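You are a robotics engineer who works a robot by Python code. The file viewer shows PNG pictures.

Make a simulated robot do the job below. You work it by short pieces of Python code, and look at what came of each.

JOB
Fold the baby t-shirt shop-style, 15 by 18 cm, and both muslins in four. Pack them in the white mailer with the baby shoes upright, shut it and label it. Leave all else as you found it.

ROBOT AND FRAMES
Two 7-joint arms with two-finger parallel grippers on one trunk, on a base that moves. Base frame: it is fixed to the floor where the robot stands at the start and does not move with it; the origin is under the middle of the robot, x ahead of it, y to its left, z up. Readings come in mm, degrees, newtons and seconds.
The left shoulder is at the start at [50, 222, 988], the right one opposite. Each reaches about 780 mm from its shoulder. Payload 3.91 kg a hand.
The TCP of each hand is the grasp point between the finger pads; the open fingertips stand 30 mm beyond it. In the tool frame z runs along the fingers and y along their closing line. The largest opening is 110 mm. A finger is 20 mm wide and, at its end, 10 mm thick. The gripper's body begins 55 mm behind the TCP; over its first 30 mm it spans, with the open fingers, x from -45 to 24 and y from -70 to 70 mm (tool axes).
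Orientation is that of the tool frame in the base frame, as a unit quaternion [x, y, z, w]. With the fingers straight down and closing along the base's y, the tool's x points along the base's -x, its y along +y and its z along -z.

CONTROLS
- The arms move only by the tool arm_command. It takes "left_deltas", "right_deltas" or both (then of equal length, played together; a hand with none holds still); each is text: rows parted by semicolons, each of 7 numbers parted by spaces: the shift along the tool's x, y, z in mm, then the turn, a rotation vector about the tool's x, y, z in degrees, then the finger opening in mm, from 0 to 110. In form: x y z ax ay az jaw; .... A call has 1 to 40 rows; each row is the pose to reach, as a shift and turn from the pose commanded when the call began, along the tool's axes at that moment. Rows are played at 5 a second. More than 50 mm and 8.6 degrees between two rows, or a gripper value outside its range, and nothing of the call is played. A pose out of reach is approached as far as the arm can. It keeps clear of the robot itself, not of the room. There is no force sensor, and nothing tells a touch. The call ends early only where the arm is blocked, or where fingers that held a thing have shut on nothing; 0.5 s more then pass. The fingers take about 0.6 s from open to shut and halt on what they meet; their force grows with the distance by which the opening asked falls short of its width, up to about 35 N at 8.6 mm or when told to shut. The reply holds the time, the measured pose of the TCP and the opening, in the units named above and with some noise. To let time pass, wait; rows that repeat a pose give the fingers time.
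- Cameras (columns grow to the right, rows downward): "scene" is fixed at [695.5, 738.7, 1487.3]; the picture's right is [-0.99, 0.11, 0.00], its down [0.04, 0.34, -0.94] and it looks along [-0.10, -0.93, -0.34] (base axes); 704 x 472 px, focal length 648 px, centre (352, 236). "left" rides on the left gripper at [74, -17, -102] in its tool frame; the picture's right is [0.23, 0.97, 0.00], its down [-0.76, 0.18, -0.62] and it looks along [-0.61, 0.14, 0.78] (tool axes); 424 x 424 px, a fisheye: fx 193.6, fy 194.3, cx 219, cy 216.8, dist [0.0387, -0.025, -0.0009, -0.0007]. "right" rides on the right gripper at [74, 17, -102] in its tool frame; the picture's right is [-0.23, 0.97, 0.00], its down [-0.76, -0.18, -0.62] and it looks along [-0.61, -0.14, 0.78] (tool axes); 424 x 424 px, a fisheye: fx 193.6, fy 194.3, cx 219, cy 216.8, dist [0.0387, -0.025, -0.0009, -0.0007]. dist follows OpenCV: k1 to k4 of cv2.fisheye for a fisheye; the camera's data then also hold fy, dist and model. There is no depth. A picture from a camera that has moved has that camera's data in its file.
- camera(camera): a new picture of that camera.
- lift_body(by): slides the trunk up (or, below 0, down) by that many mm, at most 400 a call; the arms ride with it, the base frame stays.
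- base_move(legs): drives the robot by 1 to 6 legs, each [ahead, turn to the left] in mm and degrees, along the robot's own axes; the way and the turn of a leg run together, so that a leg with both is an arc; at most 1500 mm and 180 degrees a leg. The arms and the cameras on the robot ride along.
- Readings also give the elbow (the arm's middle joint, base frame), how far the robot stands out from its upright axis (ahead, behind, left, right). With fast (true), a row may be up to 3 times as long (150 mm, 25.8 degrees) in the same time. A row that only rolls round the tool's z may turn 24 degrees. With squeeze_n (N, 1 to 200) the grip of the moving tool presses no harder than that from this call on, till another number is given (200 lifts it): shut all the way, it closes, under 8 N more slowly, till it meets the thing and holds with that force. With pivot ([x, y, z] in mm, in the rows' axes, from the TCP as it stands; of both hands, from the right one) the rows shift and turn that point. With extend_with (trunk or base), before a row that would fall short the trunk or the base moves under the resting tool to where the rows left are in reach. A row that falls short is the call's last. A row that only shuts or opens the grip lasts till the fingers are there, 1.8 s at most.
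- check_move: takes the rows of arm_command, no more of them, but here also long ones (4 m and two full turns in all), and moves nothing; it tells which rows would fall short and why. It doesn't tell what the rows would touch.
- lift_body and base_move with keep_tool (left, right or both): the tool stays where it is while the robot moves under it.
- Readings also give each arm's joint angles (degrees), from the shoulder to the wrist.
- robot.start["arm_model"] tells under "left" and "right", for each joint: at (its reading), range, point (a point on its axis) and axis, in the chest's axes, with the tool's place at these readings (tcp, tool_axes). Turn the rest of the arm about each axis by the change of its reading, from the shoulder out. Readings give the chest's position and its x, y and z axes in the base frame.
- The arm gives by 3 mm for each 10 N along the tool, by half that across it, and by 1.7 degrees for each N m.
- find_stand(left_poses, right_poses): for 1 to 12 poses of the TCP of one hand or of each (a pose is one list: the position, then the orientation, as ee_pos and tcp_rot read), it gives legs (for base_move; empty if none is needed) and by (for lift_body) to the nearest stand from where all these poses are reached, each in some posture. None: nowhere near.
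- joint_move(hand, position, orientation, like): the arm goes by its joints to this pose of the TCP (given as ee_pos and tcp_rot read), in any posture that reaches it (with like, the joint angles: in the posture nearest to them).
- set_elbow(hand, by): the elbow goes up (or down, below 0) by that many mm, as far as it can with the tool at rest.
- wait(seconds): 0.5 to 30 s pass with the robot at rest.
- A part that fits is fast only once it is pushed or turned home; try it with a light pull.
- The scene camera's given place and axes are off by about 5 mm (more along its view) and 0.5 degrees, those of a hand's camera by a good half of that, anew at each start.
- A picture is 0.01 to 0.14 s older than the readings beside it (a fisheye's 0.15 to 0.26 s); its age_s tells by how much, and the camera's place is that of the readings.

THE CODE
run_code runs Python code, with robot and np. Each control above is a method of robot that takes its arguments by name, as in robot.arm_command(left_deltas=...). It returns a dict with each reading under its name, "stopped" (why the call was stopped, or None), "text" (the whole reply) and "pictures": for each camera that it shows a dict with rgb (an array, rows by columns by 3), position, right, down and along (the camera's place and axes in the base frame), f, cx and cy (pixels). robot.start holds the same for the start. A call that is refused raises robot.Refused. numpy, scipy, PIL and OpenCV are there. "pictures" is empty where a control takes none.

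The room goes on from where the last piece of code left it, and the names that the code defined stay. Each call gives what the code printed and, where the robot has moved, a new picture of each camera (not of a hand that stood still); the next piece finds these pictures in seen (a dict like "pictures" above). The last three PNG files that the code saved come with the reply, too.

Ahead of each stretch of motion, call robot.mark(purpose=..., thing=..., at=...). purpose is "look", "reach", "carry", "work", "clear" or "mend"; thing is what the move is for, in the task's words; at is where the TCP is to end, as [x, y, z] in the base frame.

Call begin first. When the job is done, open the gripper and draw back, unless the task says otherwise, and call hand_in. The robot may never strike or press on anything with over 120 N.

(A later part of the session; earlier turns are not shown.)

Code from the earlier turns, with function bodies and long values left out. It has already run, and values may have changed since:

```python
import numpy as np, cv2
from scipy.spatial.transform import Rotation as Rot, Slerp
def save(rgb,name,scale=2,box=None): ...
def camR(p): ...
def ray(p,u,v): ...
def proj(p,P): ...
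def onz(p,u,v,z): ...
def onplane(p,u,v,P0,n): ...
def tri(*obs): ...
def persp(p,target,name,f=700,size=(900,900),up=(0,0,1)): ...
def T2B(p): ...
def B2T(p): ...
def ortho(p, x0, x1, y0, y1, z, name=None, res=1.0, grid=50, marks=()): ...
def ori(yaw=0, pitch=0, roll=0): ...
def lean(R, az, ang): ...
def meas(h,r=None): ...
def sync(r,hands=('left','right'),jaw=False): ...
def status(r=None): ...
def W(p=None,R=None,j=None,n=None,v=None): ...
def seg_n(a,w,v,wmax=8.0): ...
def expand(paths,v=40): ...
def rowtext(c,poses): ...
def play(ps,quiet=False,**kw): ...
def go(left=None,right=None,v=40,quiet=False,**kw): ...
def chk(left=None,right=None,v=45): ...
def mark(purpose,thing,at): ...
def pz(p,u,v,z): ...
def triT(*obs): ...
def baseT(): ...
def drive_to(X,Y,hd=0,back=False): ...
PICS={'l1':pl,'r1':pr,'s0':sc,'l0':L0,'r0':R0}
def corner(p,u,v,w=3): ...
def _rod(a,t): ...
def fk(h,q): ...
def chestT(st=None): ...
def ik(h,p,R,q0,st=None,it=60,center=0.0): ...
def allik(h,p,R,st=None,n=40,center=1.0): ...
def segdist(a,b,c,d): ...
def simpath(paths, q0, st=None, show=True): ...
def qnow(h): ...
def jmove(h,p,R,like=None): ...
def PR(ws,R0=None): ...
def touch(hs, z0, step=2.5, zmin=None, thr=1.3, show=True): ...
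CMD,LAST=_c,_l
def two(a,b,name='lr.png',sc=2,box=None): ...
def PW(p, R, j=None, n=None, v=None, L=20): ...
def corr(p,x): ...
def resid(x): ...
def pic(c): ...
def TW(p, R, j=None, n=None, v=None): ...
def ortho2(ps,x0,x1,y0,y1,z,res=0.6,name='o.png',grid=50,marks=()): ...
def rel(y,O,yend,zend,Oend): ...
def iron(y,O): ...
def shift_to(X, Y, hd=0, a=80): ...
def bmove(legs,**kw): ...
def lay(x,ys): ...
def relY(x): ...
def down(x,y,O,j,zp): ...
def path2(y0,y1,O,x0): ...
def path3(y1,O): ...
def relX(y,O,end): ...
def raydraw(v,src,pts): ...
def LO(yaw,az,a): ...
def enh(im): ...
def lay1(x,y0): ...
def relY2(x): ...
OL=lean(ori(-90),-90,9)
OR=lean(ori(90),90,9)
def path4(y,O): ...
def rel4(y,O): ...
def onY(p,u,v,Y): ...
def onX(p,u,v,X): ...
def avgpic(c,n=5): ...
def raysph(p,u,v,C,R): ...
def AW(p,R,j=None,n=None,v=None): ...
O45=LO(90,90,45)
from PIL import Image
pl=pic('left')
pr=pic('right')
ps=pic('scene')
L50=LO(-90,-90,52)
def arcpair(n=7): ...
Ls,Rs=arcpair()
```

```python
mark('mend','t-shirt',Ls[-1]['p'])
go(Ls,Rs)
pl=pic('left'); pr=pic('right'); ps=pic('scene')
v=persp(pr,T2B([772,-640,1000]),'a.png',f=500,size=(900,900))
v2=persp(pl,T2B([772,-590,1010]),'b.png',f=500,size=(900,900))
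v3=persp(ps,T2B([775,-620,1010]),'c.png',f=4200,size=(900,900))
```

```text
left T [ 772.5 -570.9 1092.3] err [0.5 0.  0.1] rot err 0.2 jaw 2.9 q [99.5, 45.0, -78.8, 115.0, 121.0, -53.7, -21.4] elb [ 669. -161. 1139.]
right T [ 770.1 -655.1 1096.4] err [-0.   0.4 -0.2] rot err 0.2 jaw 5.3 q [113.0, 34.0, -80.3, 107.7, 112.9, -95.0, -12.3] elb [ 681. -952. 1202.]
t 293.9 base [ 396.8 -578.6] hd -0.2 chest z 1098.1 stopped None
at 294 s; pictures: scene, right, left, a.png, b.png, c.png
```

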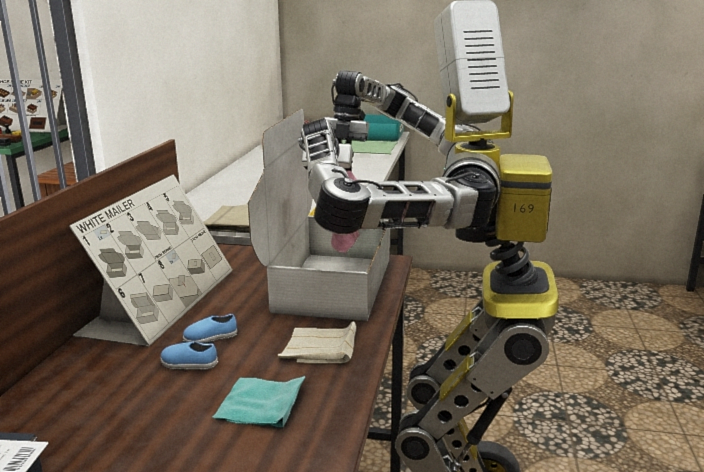

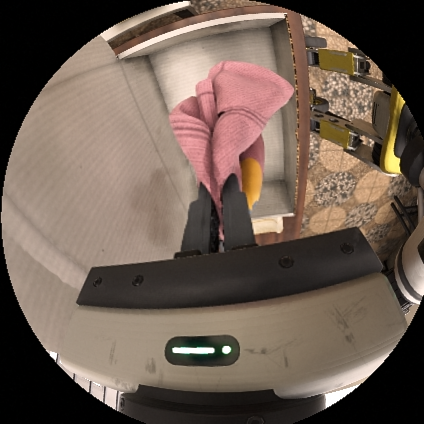

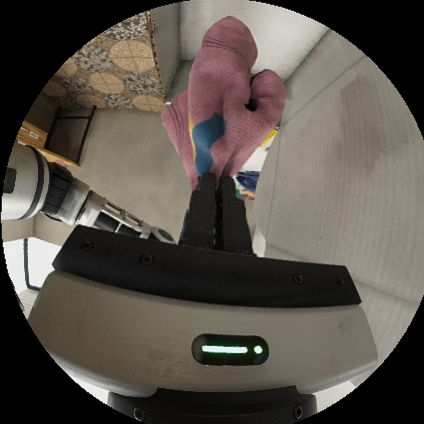

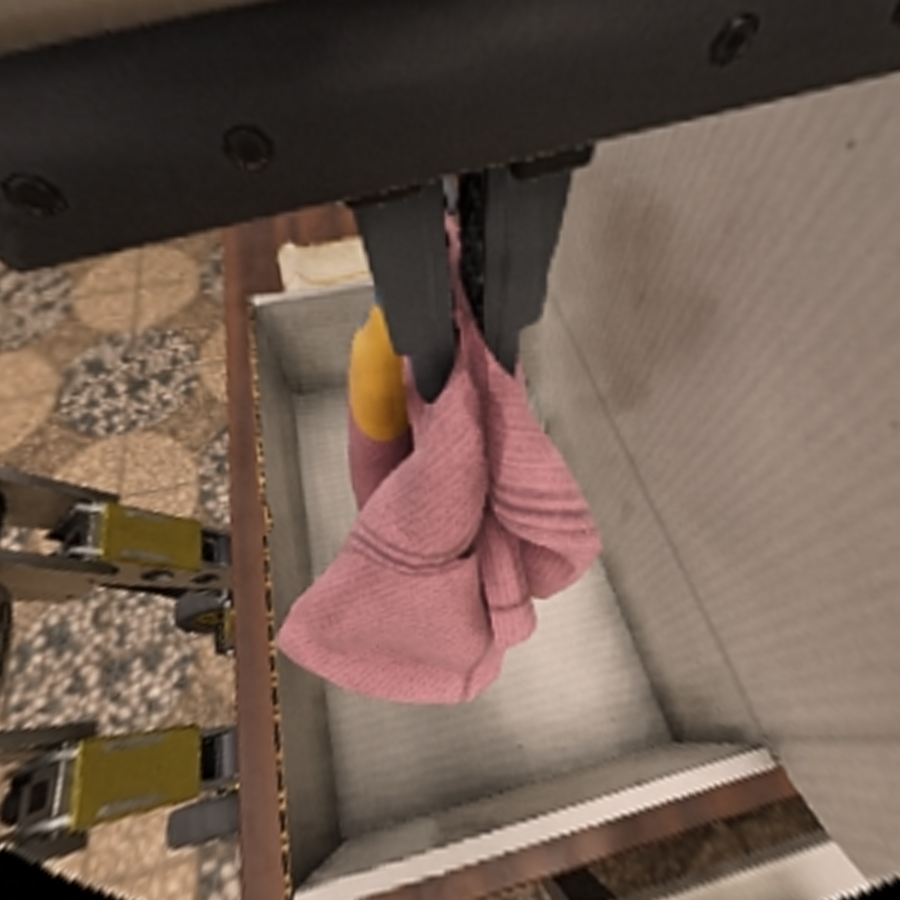

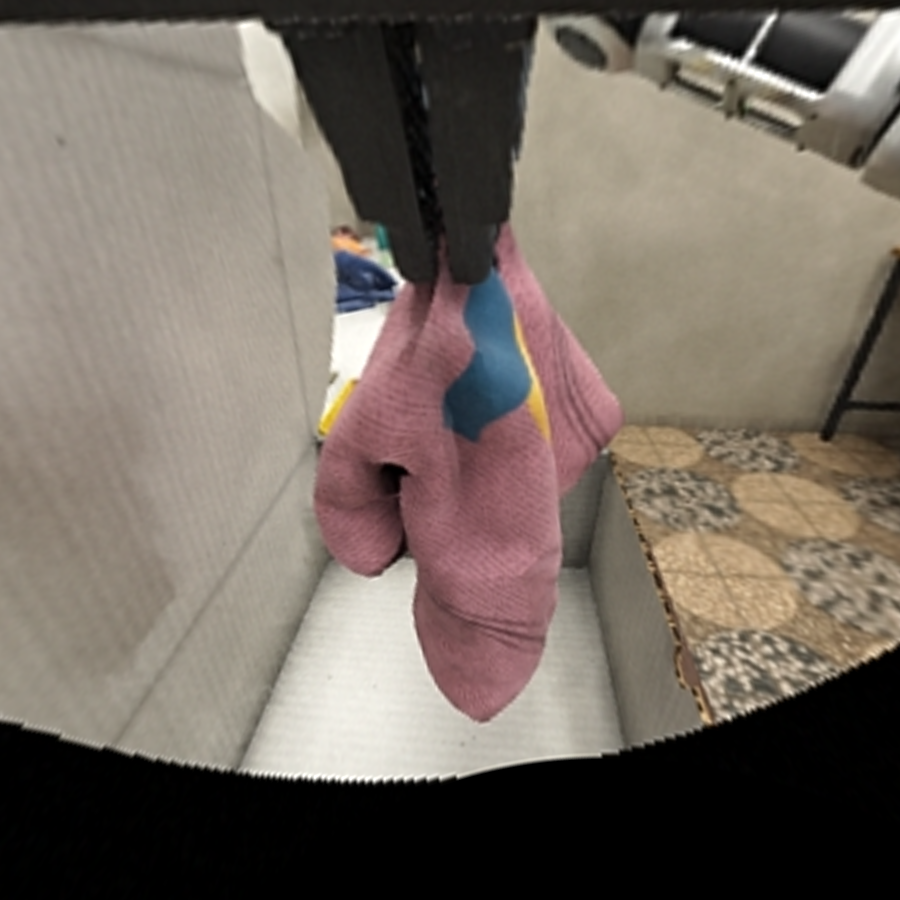

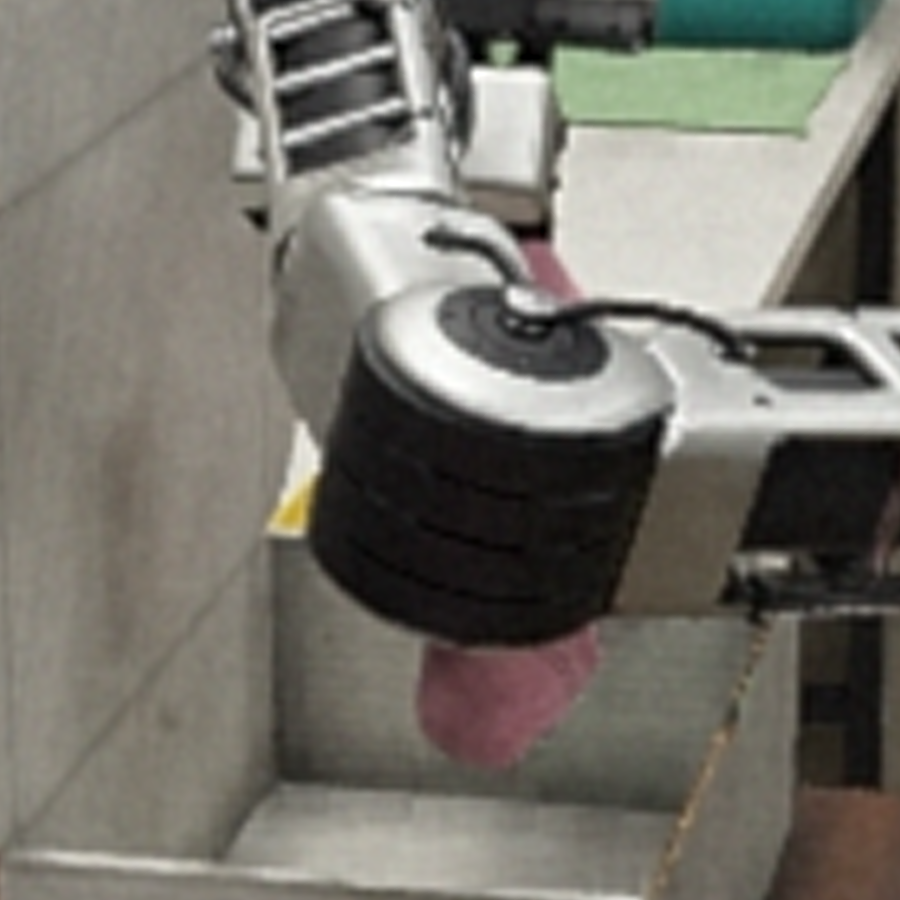

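```python
print(raysph(v2,395,465,np.array([772,-594.6,1073.8]),75))
L58=LO(-90,-90,58)
mark('mend','t-shirt',[776,-530,1015])
go([W(j=30,n=2),AW([775,-570,1060],L58,60,n=1),AW([776,-555,1000],L58,76,n=2),W(n=2)])
pl=pic('left'); pr=pic('right'); ps=pic('scene')
v=persp(pr,T2B([772,-640,1000]),'a.png',f=500,size=(900,900))
v2=persp(pl,T2B([772,-600,980]),'b.png',f=500,size=(900,900))
v3=persp(ps,T2B([775,-620,990]),'c.png',f=4200,size=(900,900))
```

```text
(array([ 777. , -525.6, 1044.8]), np.float64(1633.3918936023147))
left T [ 775.9 -529.5 1015.9] err [-0.1  0.   0. ] rot err 0.2 jaw 75.8 q [84.6, 56.2, -79.9, 119.8, 122.0, -45.8, -38.0] elb [ 630. -121. 1084.]
right T [ 770.  -655.3 1096.6] err [-0.1  0.2 -0. ] rot err 0.2 jaw 5.3 q [113.0, 34.0, -80.2, 107.7, 112.9, -95.0, -12.3] elb [ 681. -952. 1202.]
t 295.8 base [ 396.8 -578.6] hd -0.2 chest z 1097.7 stopped None
at 296 s; pictures: scene, left, a.png, b.png, c.png
```

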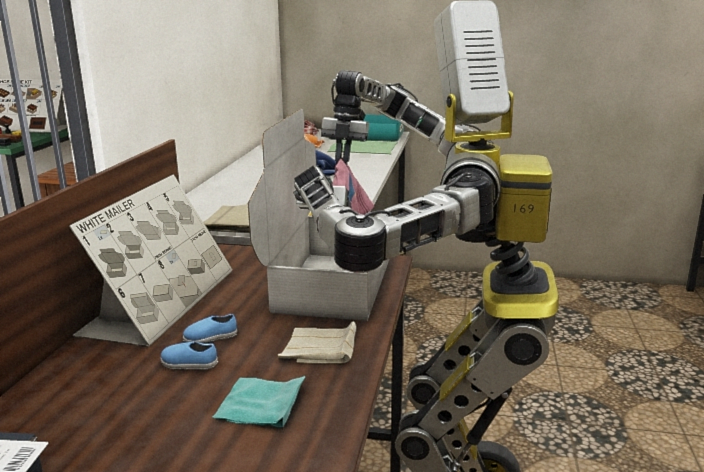

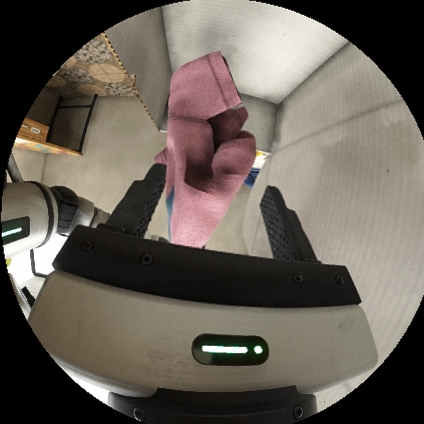

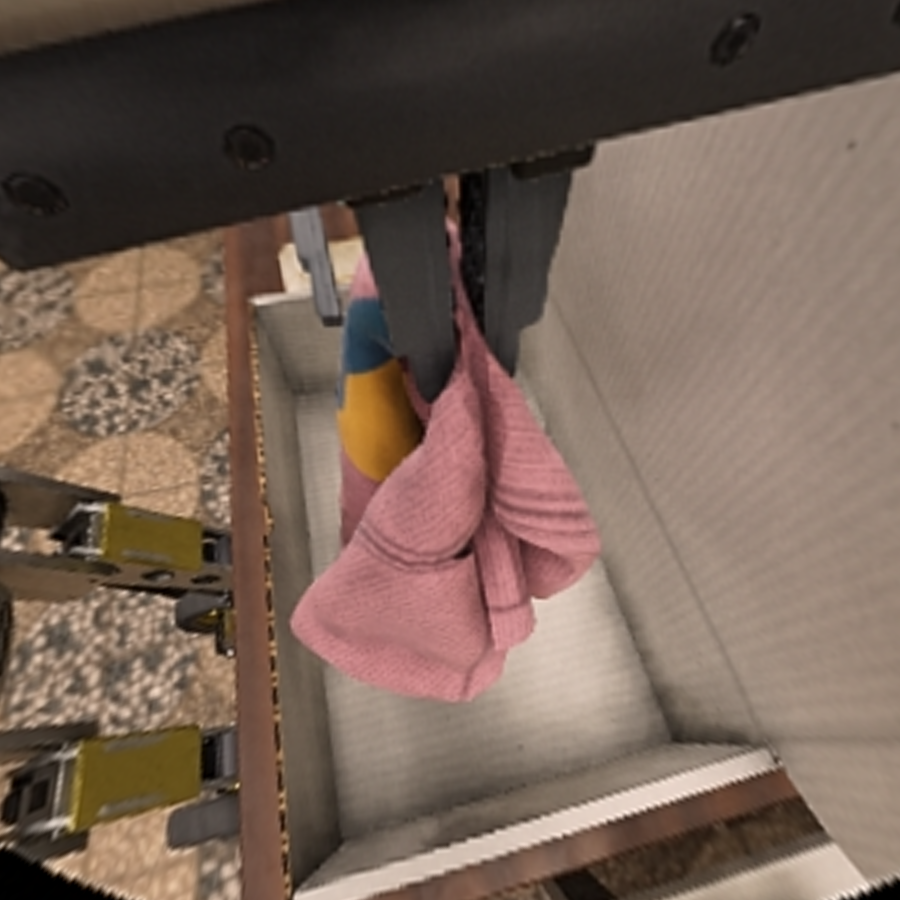

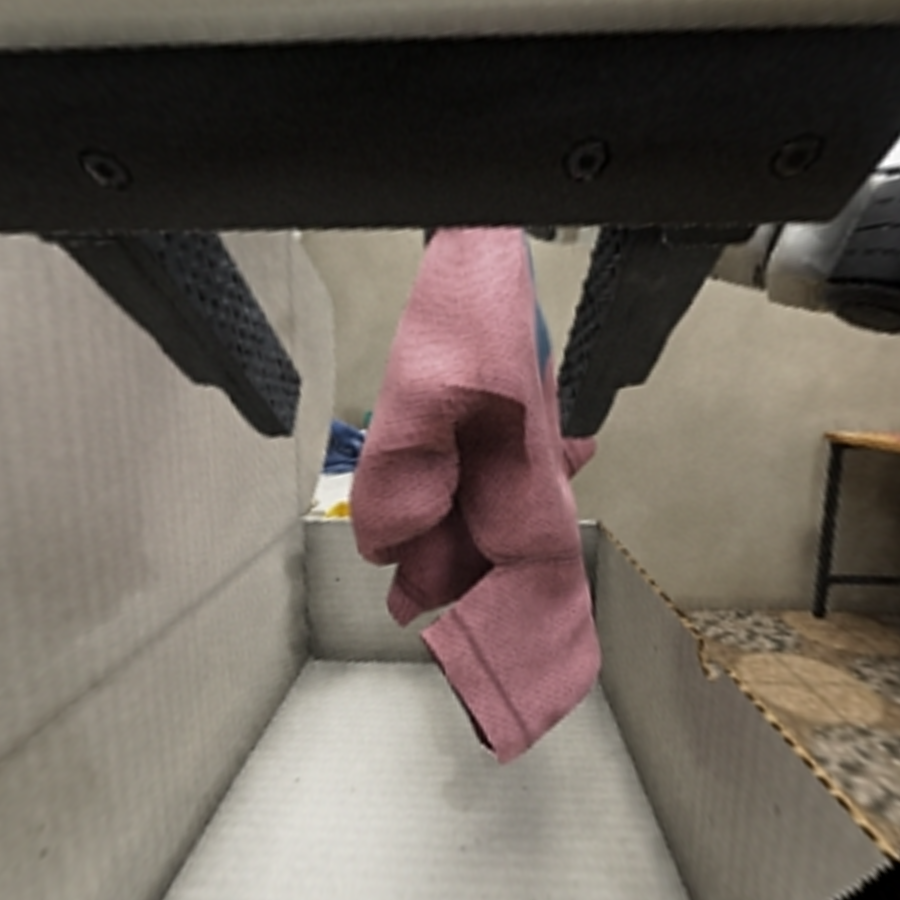

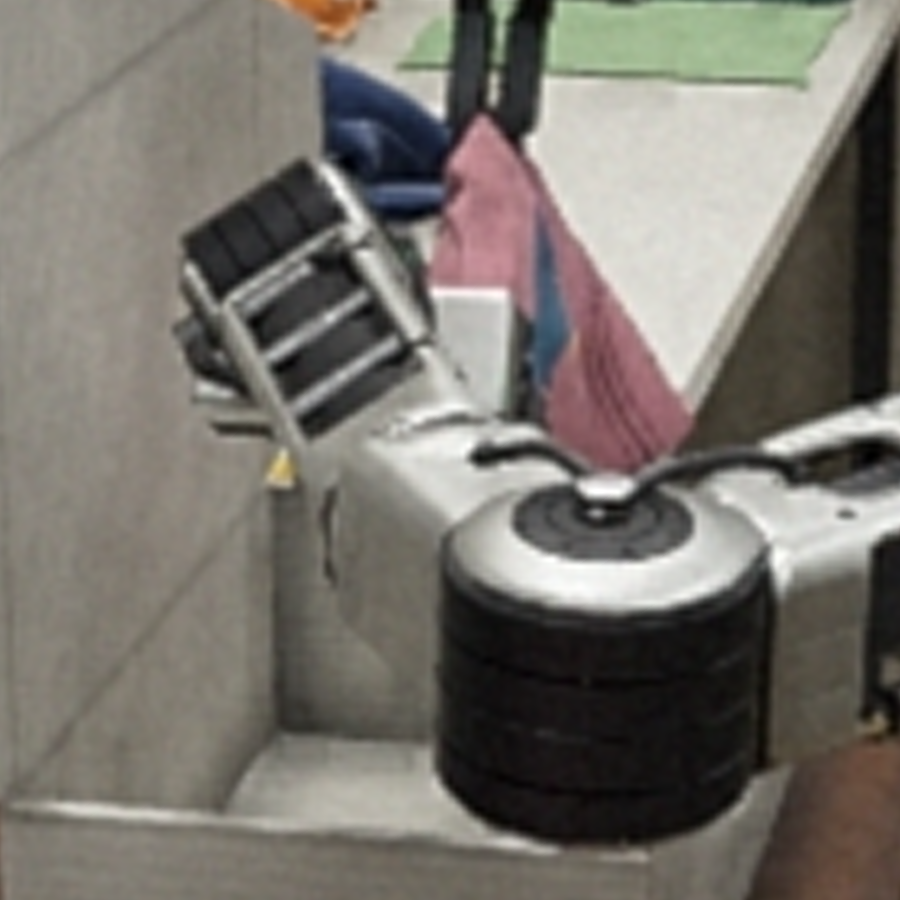

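```python
GR=np.array([772,-652,1075.])
for R_ in (115,122,130): print(R_, raysph(v2,470,390,GR,R_))
print(B2T(pl['position']))
for Y in (-580,-600,-620,-640): print(Y,[onY(v2,u,w,Y).round() for u,w in ((500,760),(422,635),(600,670),(380,560),(405,625))])
PICS['l21']=pl
```

```text
115 (array([ 764. , -561.7, 1004.3]), np.float64(7924.458717337453))
122 (array([ 763.9, -552.8, 1004.4]), np.float64(9583.458717337453))
130 (array([ 763.8, -543. , 1004.6]), np.float64(11599.458717337453))
[ 762.9 -404.6 1007.2]
-580 [array([ 752., -580.,  862.]), array([ 782., -580.,  913.]), array([ 715., -580.,  900.]), array([ 797., -580.,  942.]), array([ 788., -580.,  917.])]
-600 [array([ 750., -600.,  846.]), array([ 784., -600.,  902.]), array([ 710., -600.,  888.]), array([ 801., -600.,  934.]), array([ 791., -600.,  906.])]
-620 [array([ 749., -620.,  829.]), array([ 786., -620.,  891.]), array([ 704., -620.,  876.]), array([ 805., -620.,  927.]), array([ 794., -620.,  896.])]
-640 [array([ 748., -640.,  812.]), array([ 788., -640.,  880.]), array([ 699., -640.,  864.]), array([ 808., -640.,  919.]), array([ 796., -640.,  885.])]
at 296 s; pictures: none, as the robot has not moved
```

```python
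mark('mend','t-shirt',[765,-553,1025])
go([AW([766,-566,1012],L50,72,n=1),AW([766,-578,1005],L50,58,n=1),W(j=25,n=2),W(j=0,n=3),W(n=1)])
pl=pic('left'); pr=pic('right'); ps=pic('scene')
v2=persp(pl,T2B([772,-600,980]),'b.png',f=500,size=(900,900))
```

```text
left T [ 766.4 -553.9 1023.7] err [0.4 0.4 0.2] rot err 0.2 jaw 2.9 q [91.2, 50.3, -82.4, 120.7, 115.0, -48.4, -25.6] elb [ 654. -141. 1105.]
right T [ 770.  -655.2 1096.5] err [-0.1  0.3 -0.1] rot err 0.2 jaw 5.3 q [113.0, 34.0, -80.2, 107.7, 112.9, -95.0, -12.3] elb [ 681. -952. 1202.]
t 303.6 base [ 396.8 -578.6] hd -0.2 chest z 1097.7 stopped None
at 304 s; pictures: scene, left, b.png
```

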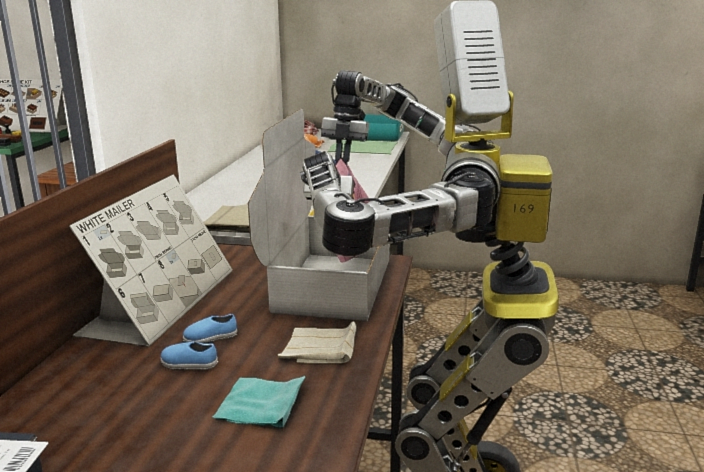

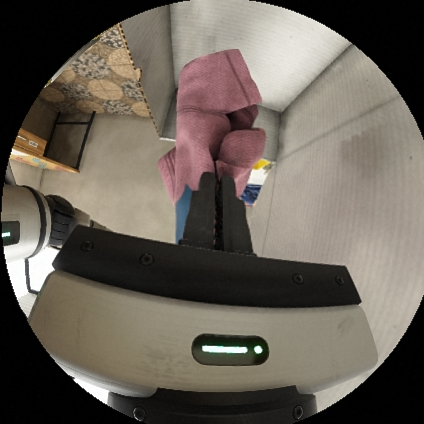

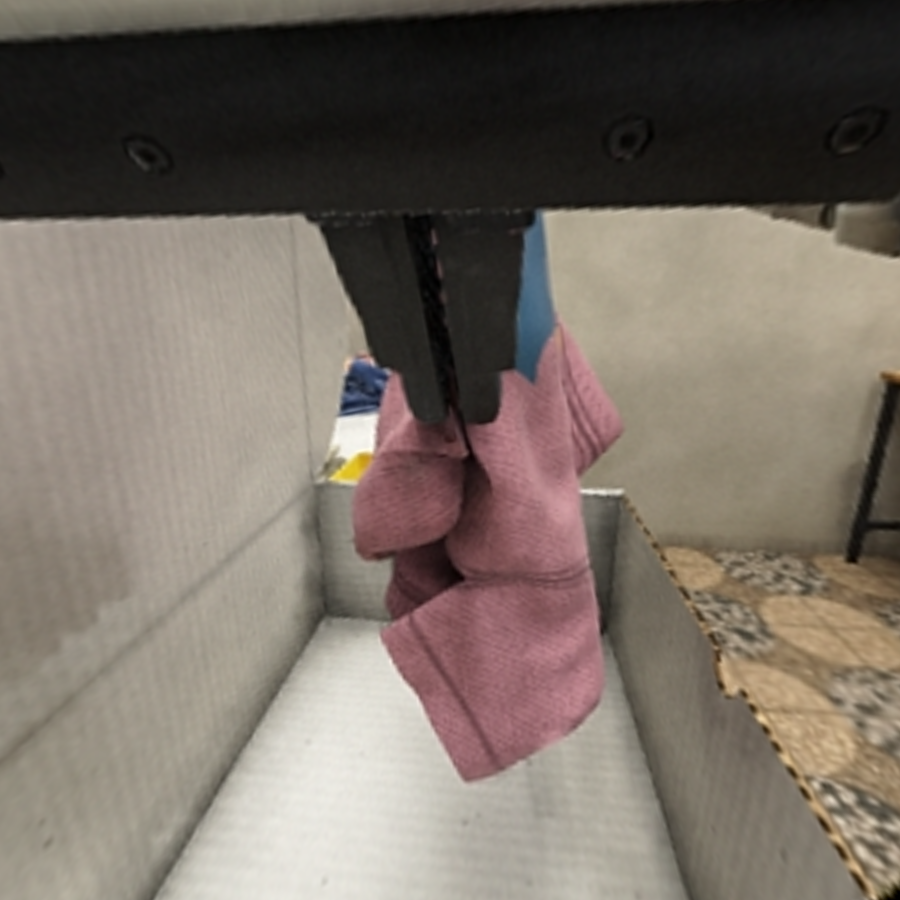

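```python
OL2=lean(OL,0,5); OR2=lean(OR,0,5)
Ls=[];Rs=[]
RL0=CMD['left'][1]; G0=np.array([772,-652,1075.]); G1=np.array([772,-660,1060.])
for i in range(1,7):
    t=i/6; G=G0+(G1-G0)*t; a=np.radians(-39*(1-t)); d=103+15*t
    RL=RL0*Rot.from_rotvec((RL0.inv()*OL2).as_rotvec()*t)
    P=G+np.array([-6*(1-t),d*np.cos(a),d*np.sin(a)])
    Ls.append(AW(P+RL.apply([0,0,7]),RL)); Rs.append(AW(G+OR2.apply([0,0,8]),OR2))
r=chk(Ls,Rs)
if 'every row' in r['text']:
    mark('mend','t-shirt',Ls[-1]['p'])
    go(Ls,Rs)
    pl=pic('left'); pr=pic('right'); ps=pic('scene')
    v=persp(pr,T2B([772,-640,980]),'a.png',f=500,size=(900,900))
    v2=persp(pl,T2B([772,-560,980]),'b.png',f=500,size=(900,900))
    v3=persp(ps,T2B([775,-620,970]),'c.png',f=4200,size=(900,900))
```

```text
check(6 rows): every row is in reach
left T [ 770.3 -538.7 1082.8] err [ 0.3 -0.3  0.2] rot err 0.2 jaw 2.9 q [117.8, 28.7, -88.4, 106.4, 114.6, -87.5, -10.5] elb [ 688. -232. 1225.]
right T [ 770.8 -663.  1081.8] err [0.7 0.5 0.2] rot err 0.2 jaw 5.3 q [111.2, 36.0, -80.9, 110.0, 111.4, -93.8, -12.7] elb [ 680. -960. 1193.]
t 307.8 base [ 396.8 -578.6] hd -0.2 chest z 1098.5 stopped None
at 308 s; pictures: scene, right, left, a.png, b.png, c.png
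```

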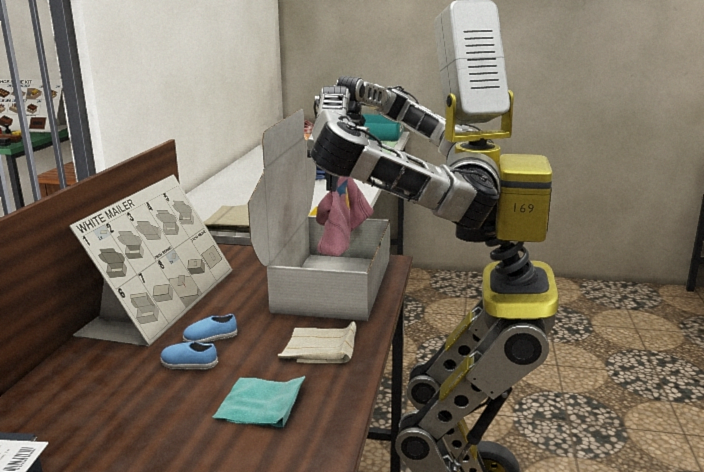

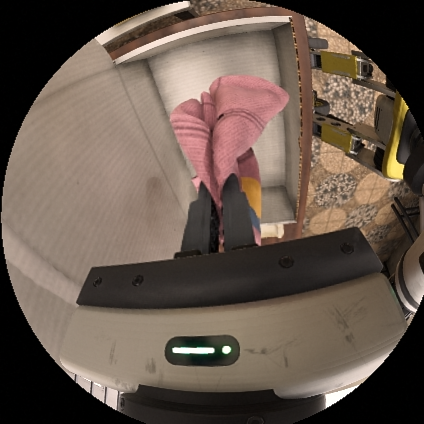

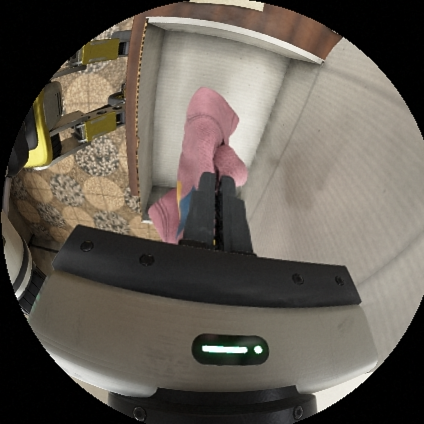

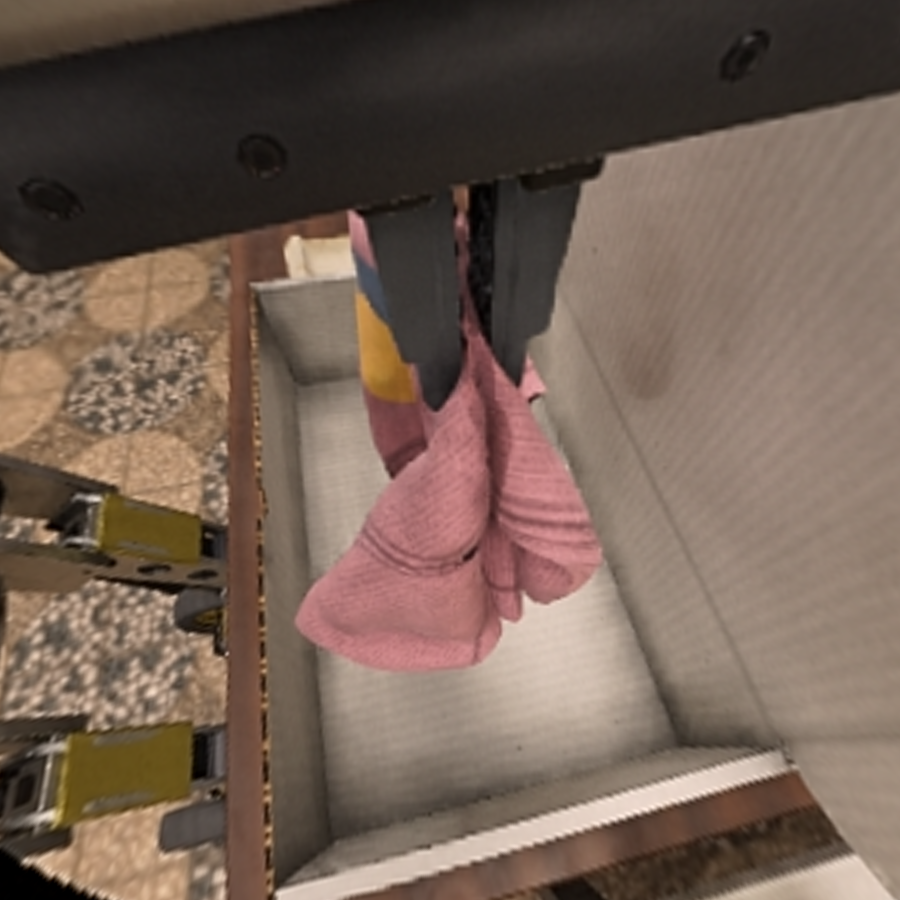

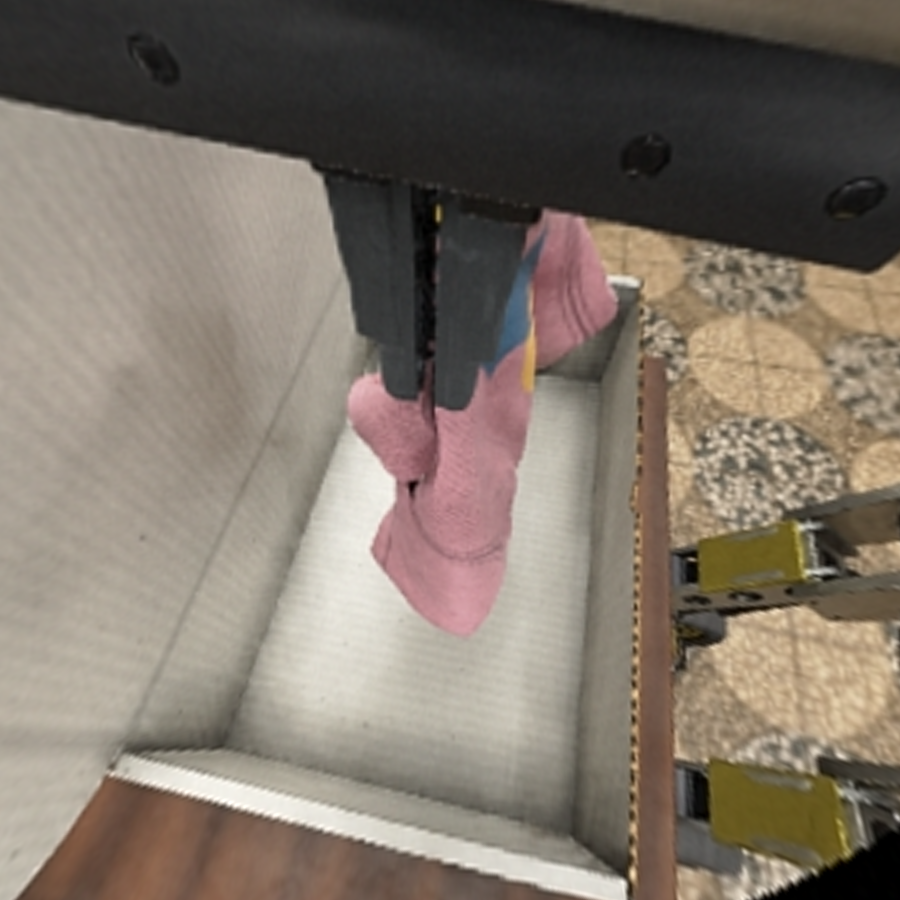

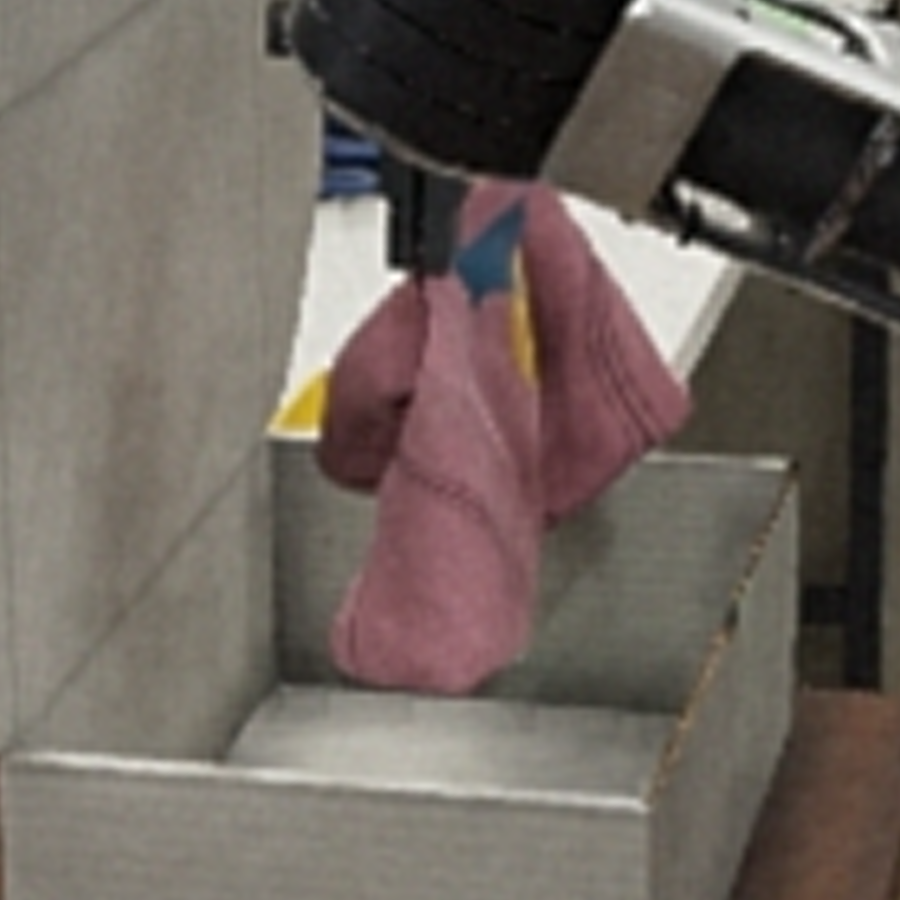

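```python
PICS['l22']=pl;PICS['r22']=pr;PICS['s22']=ps
print('R shoulder', triT((v,298,622),(v2,617,315)), triT((v,298,622),(v2,617,315),(v3,692,410)))
print('L hem', triT((v2,349,405),(v,543,392)))
print(B2T(v2['position']),B2T(v['position']))
# scene correction by left fingertips
print('left tips in scene', proj(v3,T2B(meas('left')[0]+CMD['left'][1].apply([0,0,30]))))
for Y in (-500,-520,-540,-560): print(Y,'sleeve low',onY(v3,460,693,Y).round(),onY(v2,470,635,Y).round(),'cuff',onY(v3,332,640,Y).round(),onY(v2,372,550,Y).round())
for Y in (-540,-560,-580): print(Y,'hem',onY(v3,360,490,Y).round(), onY(v2,349,405,Y).round())
v3=persp(avgpic('scene',6),T2B([775,-620,970]),'c.png',f=4200,size=(900,900))
vv=persp(avgpic('left',4),T2B([760,-580,990]),'b.png',f=1000,size=(900,900))
vw=persp(avgpic('right',4),T2B([760,-630,990]),'a.png',f=1000,size=(900,900))
```

```text
R shoulder (array([ 694.3, -691.3,  949.2]), [0.3, 0.3]) (array([ 694.4, -691.5,  960.8]), [3.6, 8.8, 9.1])
L hem (array([ 835.3, -595.6,  947.8]), [0.1, 0.1])
[ 750.  -450.5 1170.4] [ 746.9 -751.7 1169.7]
left tips in scene [413.1 299.7]
-500 sleeve low [ 746. -500.  917.] [ 749. -500.  898.] cuff [ 794. -500.  934.] [ 787. -500. 1009.]
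-520 sleeve low [ 750. -520.  909.] [ 749. -520.  789.] cuff [ 799. -520.  926.] [ 801. -520.  944.]
-540 sleeve low [ 754. -540.  901.] [ 749. -540.  679.] cuff [ 804. -540.  918.] [ 816. -540.  879.]
-560 sleeve low [ 759. -560.  893.] [ 749. -560.  569.] cuff [ 809. -560.  910.] [ 831. -560.  814.]
-540 hem [ 793. -540.  979.] [ 803. -540. 1033.]
-560 hem [ 797. -560.  972.] [ 814. -560. 1002.]
-580 hem [ 802. -580.  965.] [ 826. -580.  972.]
at 309 s; pictures: c.png, b.png, a.png
```

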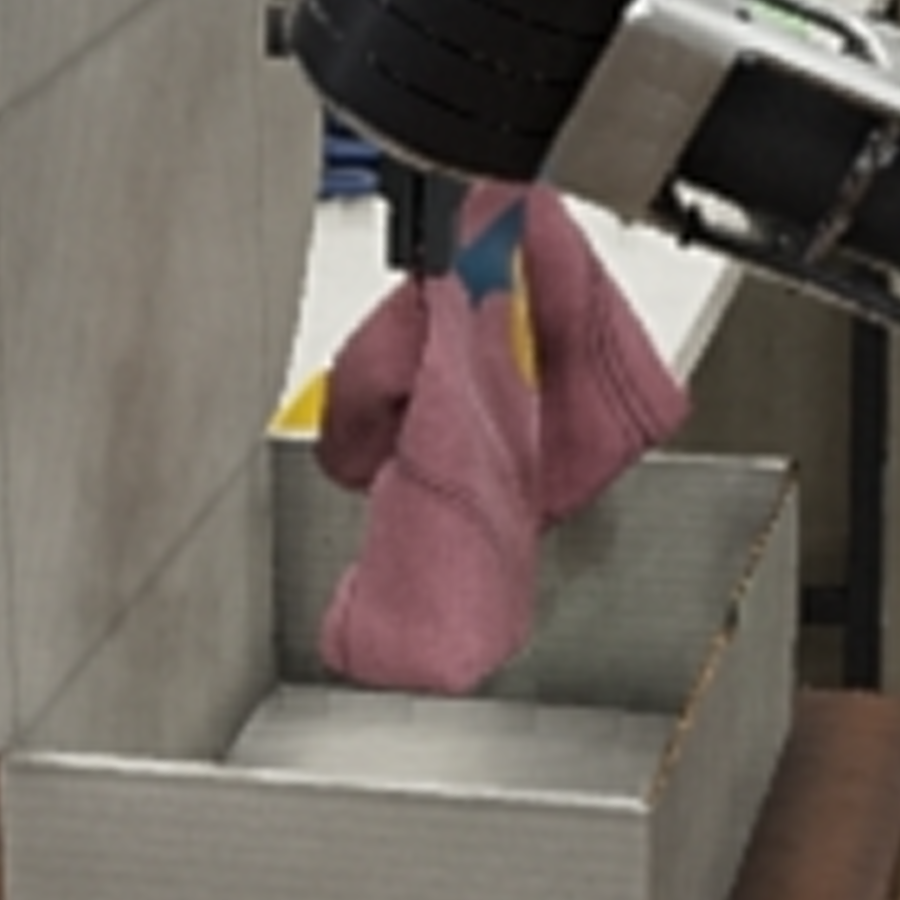

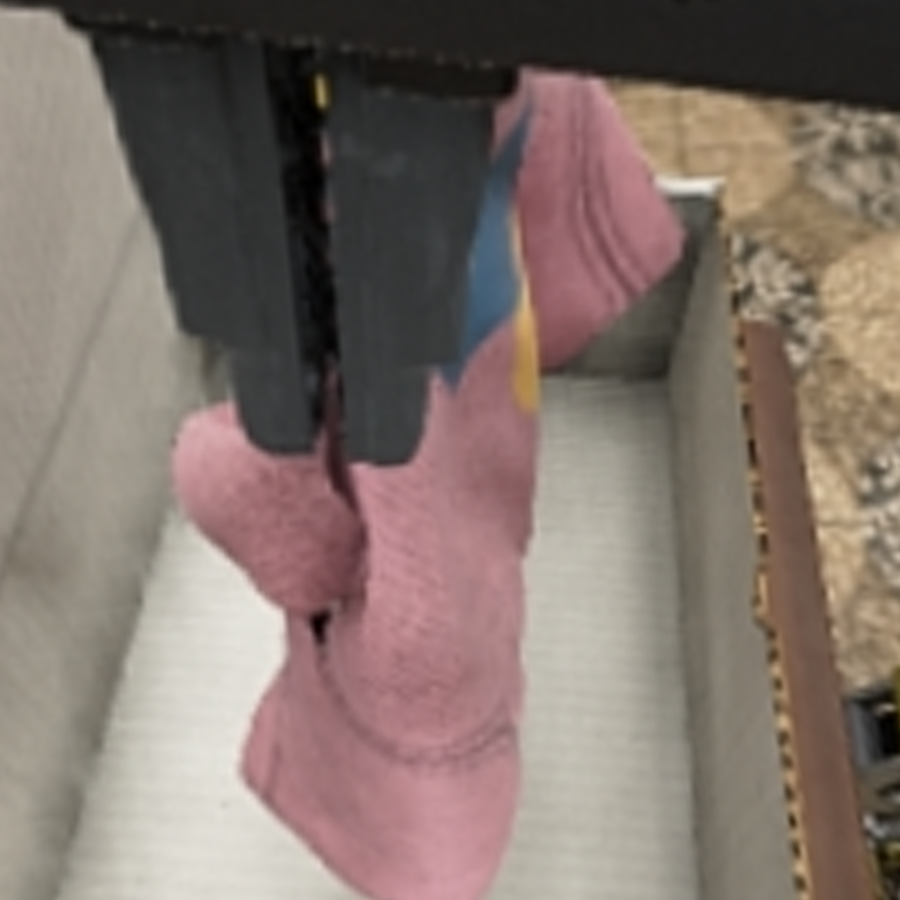

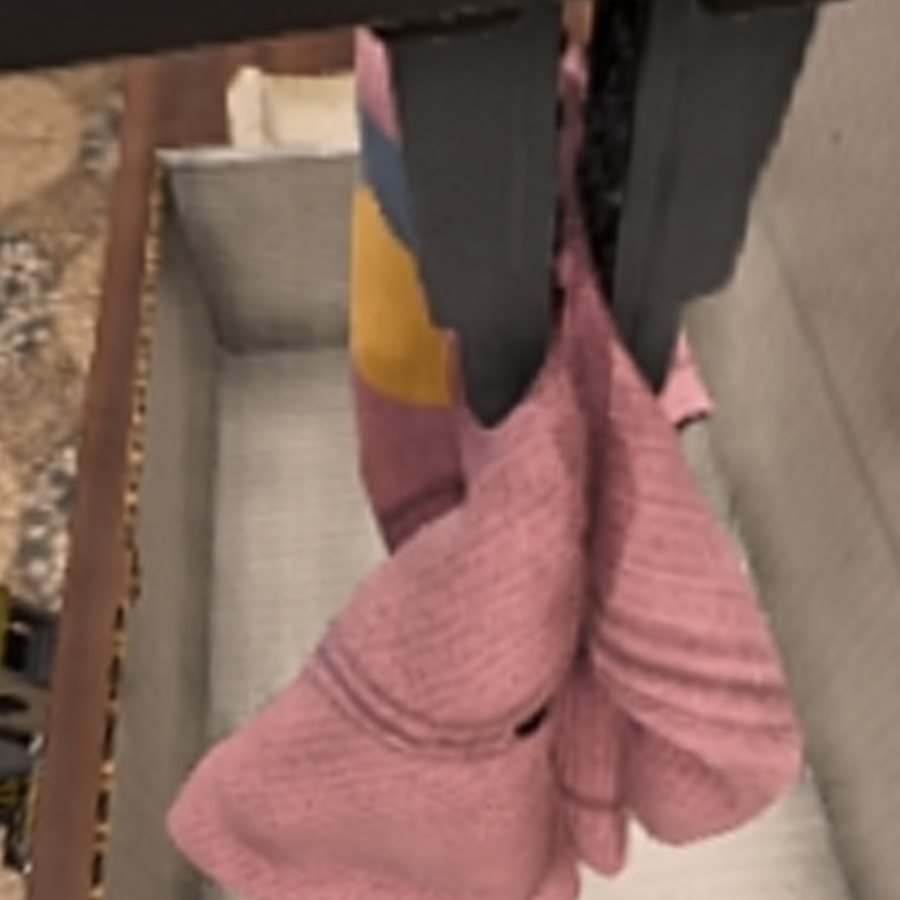

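```python
pl=avgpic('left',3); pr=avgpic('right',3)
ortho2([pl,pr],620,960,-830,-370,897,res=0.6,grid=20)
ims=[ortho(p,620,960,-830,-370,785,'/tmp/_a.bmp',res=0.6,grid=20) for p in (pl,pr)]
Image.fromarray(np.hstack(ims)).save('f.png')
```

```text
at 309 s; pictures: o.png, f.png
```

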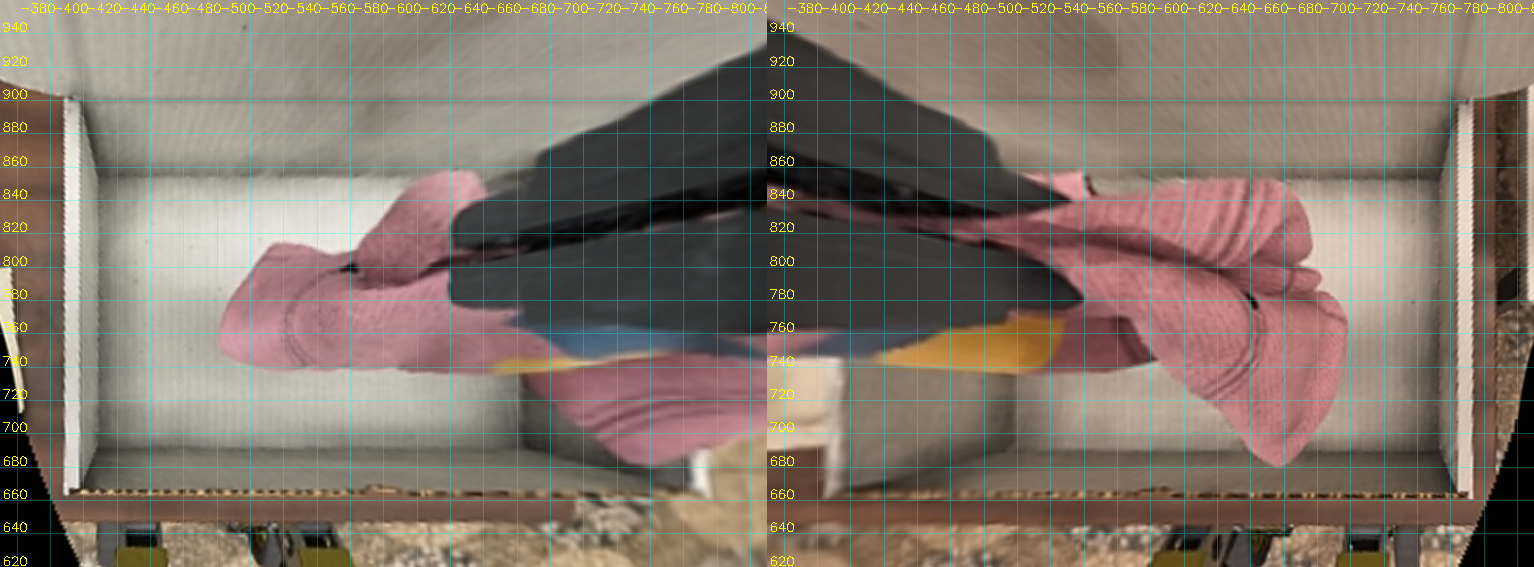

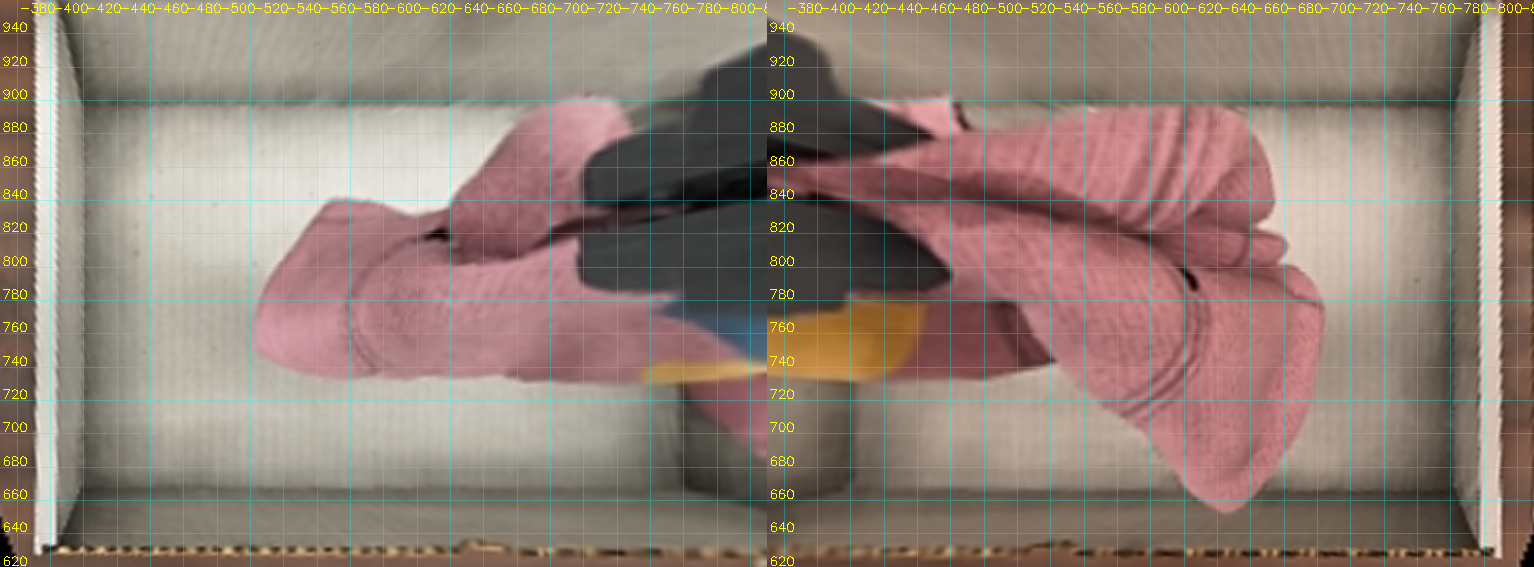

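```python
def OLp(p,l=6): return lean(lean(ori(-90),-90,l),0,p)
def ORp(p,l=6): return lean(lean(ori(90),90,l),0,p)
def pairpath(pts,yc=-601,l=6):
    Ls=[];Rs=[]
    for (x,z,p,dy,w,*rest) in pts:
        kw=rest[0] if rest else {}
        Ls.append(TW([x,yc+dy+w/2,z],OLp(p,l),**kw)); Rs.append(TW([x,yc+dy-w/2,z],ORp(p,l),**kw))
    return Ls,Rs
pts=[(765,205,5,-10,118,dict(v=35)),(716,165,0,-22,120,dict(v=30)),(712,120,0,0,121,dict(v=18)),(770,108,3,0,122,dict(v=22)),(825,80,12,0,122,dict(v=22)),(857,42,22,0,122,dict(v=20)),(863,16,25,0,122,dict(v=14))]
Ls,Rs=pairpath(pts)
r=chk(Ls,Rs)
if 'every row' in r['text']:
    mark('carry','t-shirt',Ls[-1]['p'])
    go(Ls,Rs)
    pl=pic('left'); pr=pic('right'); ps=pic('scene')
    two(pl,pr,'a.png',2)
```

```text
check(19 rows): every row is in reach
left T [ 850.3 -537.   825.6] err [-0.1 -0.1  0.6] rot err 0.3 jaw 2.9 q [94.2, 23.4, -114.9, 108.6, 58.0, -61.3, 6.8] elb [ 729. -256. 1111.]
right T [ 850.7 -665.1  825.7] err [0.3 0.1 0.7] rot err 0.2 jaw 5.1 q [84.8, 34.5, -104.3, 112.2, 54.0, -66.8, -3.9] elb [ 701. -954. 1071.]
t 313.2 base [ 396.8 -578.6] hd -0.2 chest z 1098.9 stopped None
at 313 s; pictures: scene, right, left, a.png
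```

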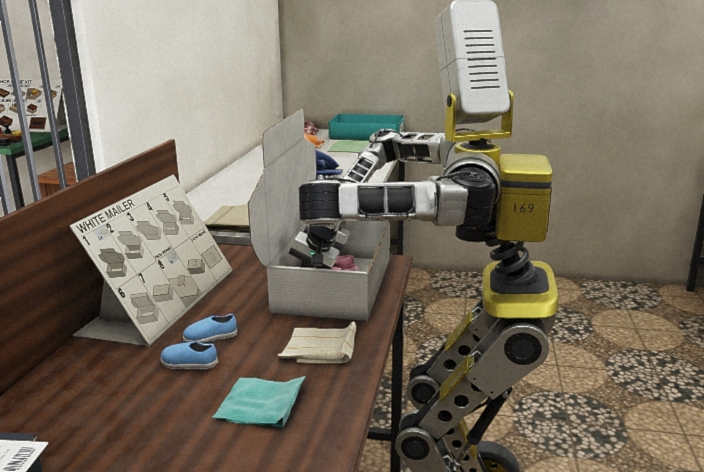

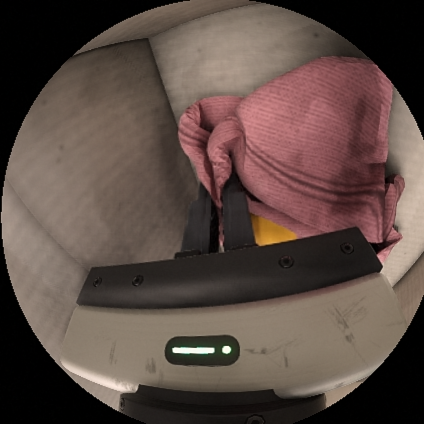

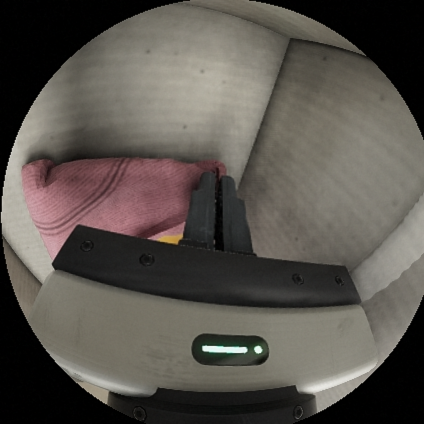

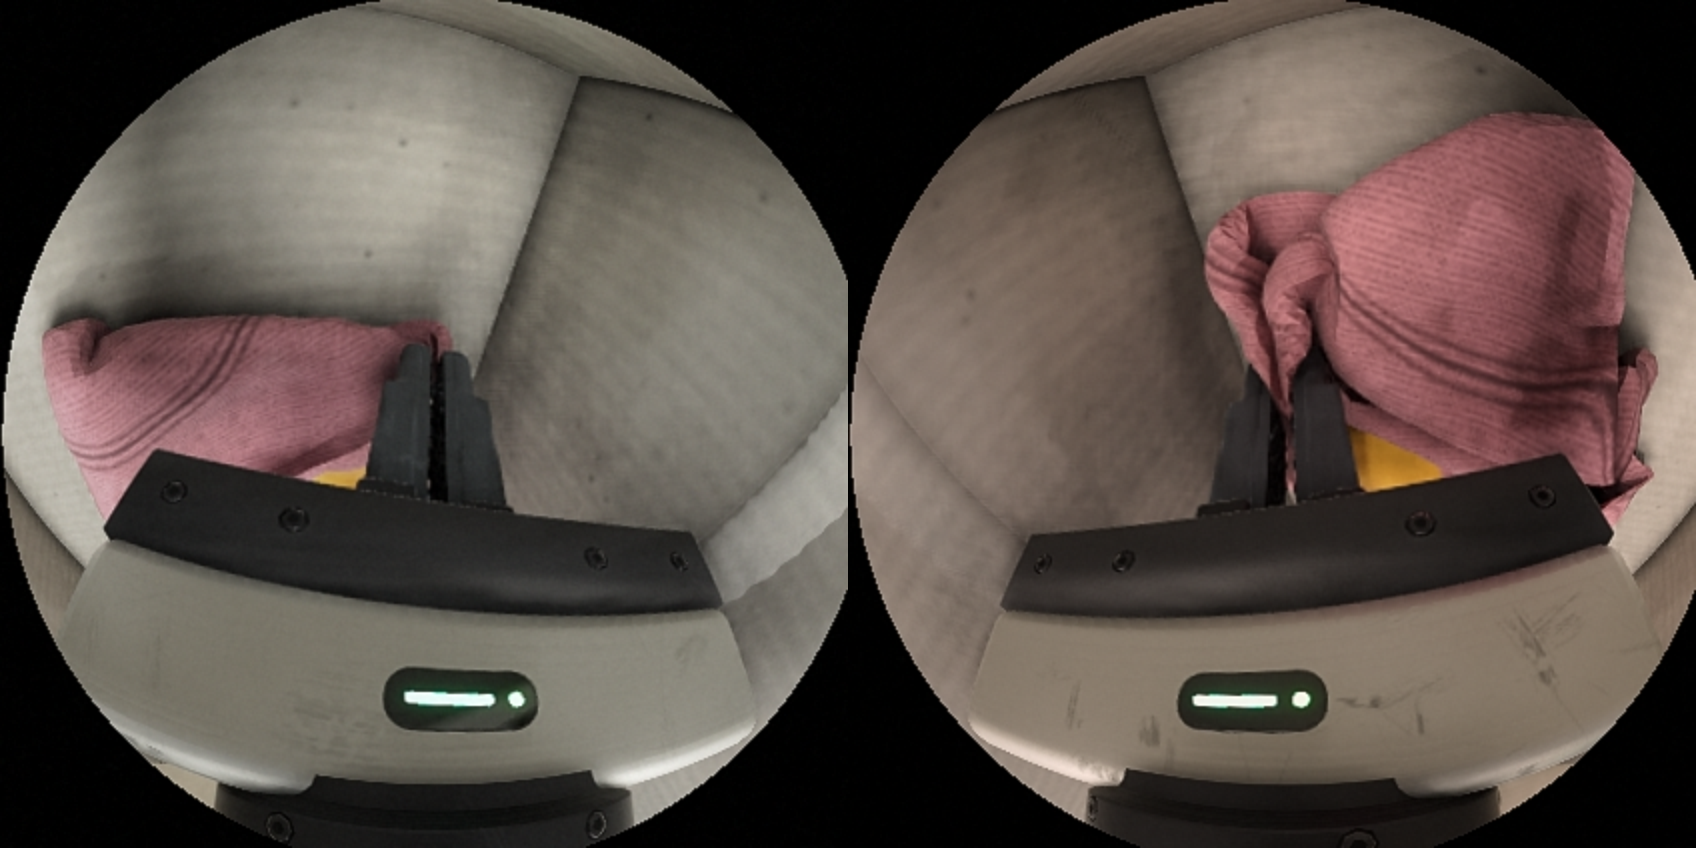

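```python
PICS['l23']=pl;PICS['r23']=pr
ortho2([pl,pr],660,910,-790,-420,800,res=0.5,grid=20)
v=persp(pr,T2B([800,-690,800]),'a.png',f=380,size=(1000,900))
v3=persp(avgpic('scene',4),T2B([775,-620,860]),'c.png',f=4200,size=(900,900))
print(B2T(pr['position']))
```

```text
[ 796.2 -748.6  904.3]
at 313 s; pictures: o.png, a.png, c.png
```

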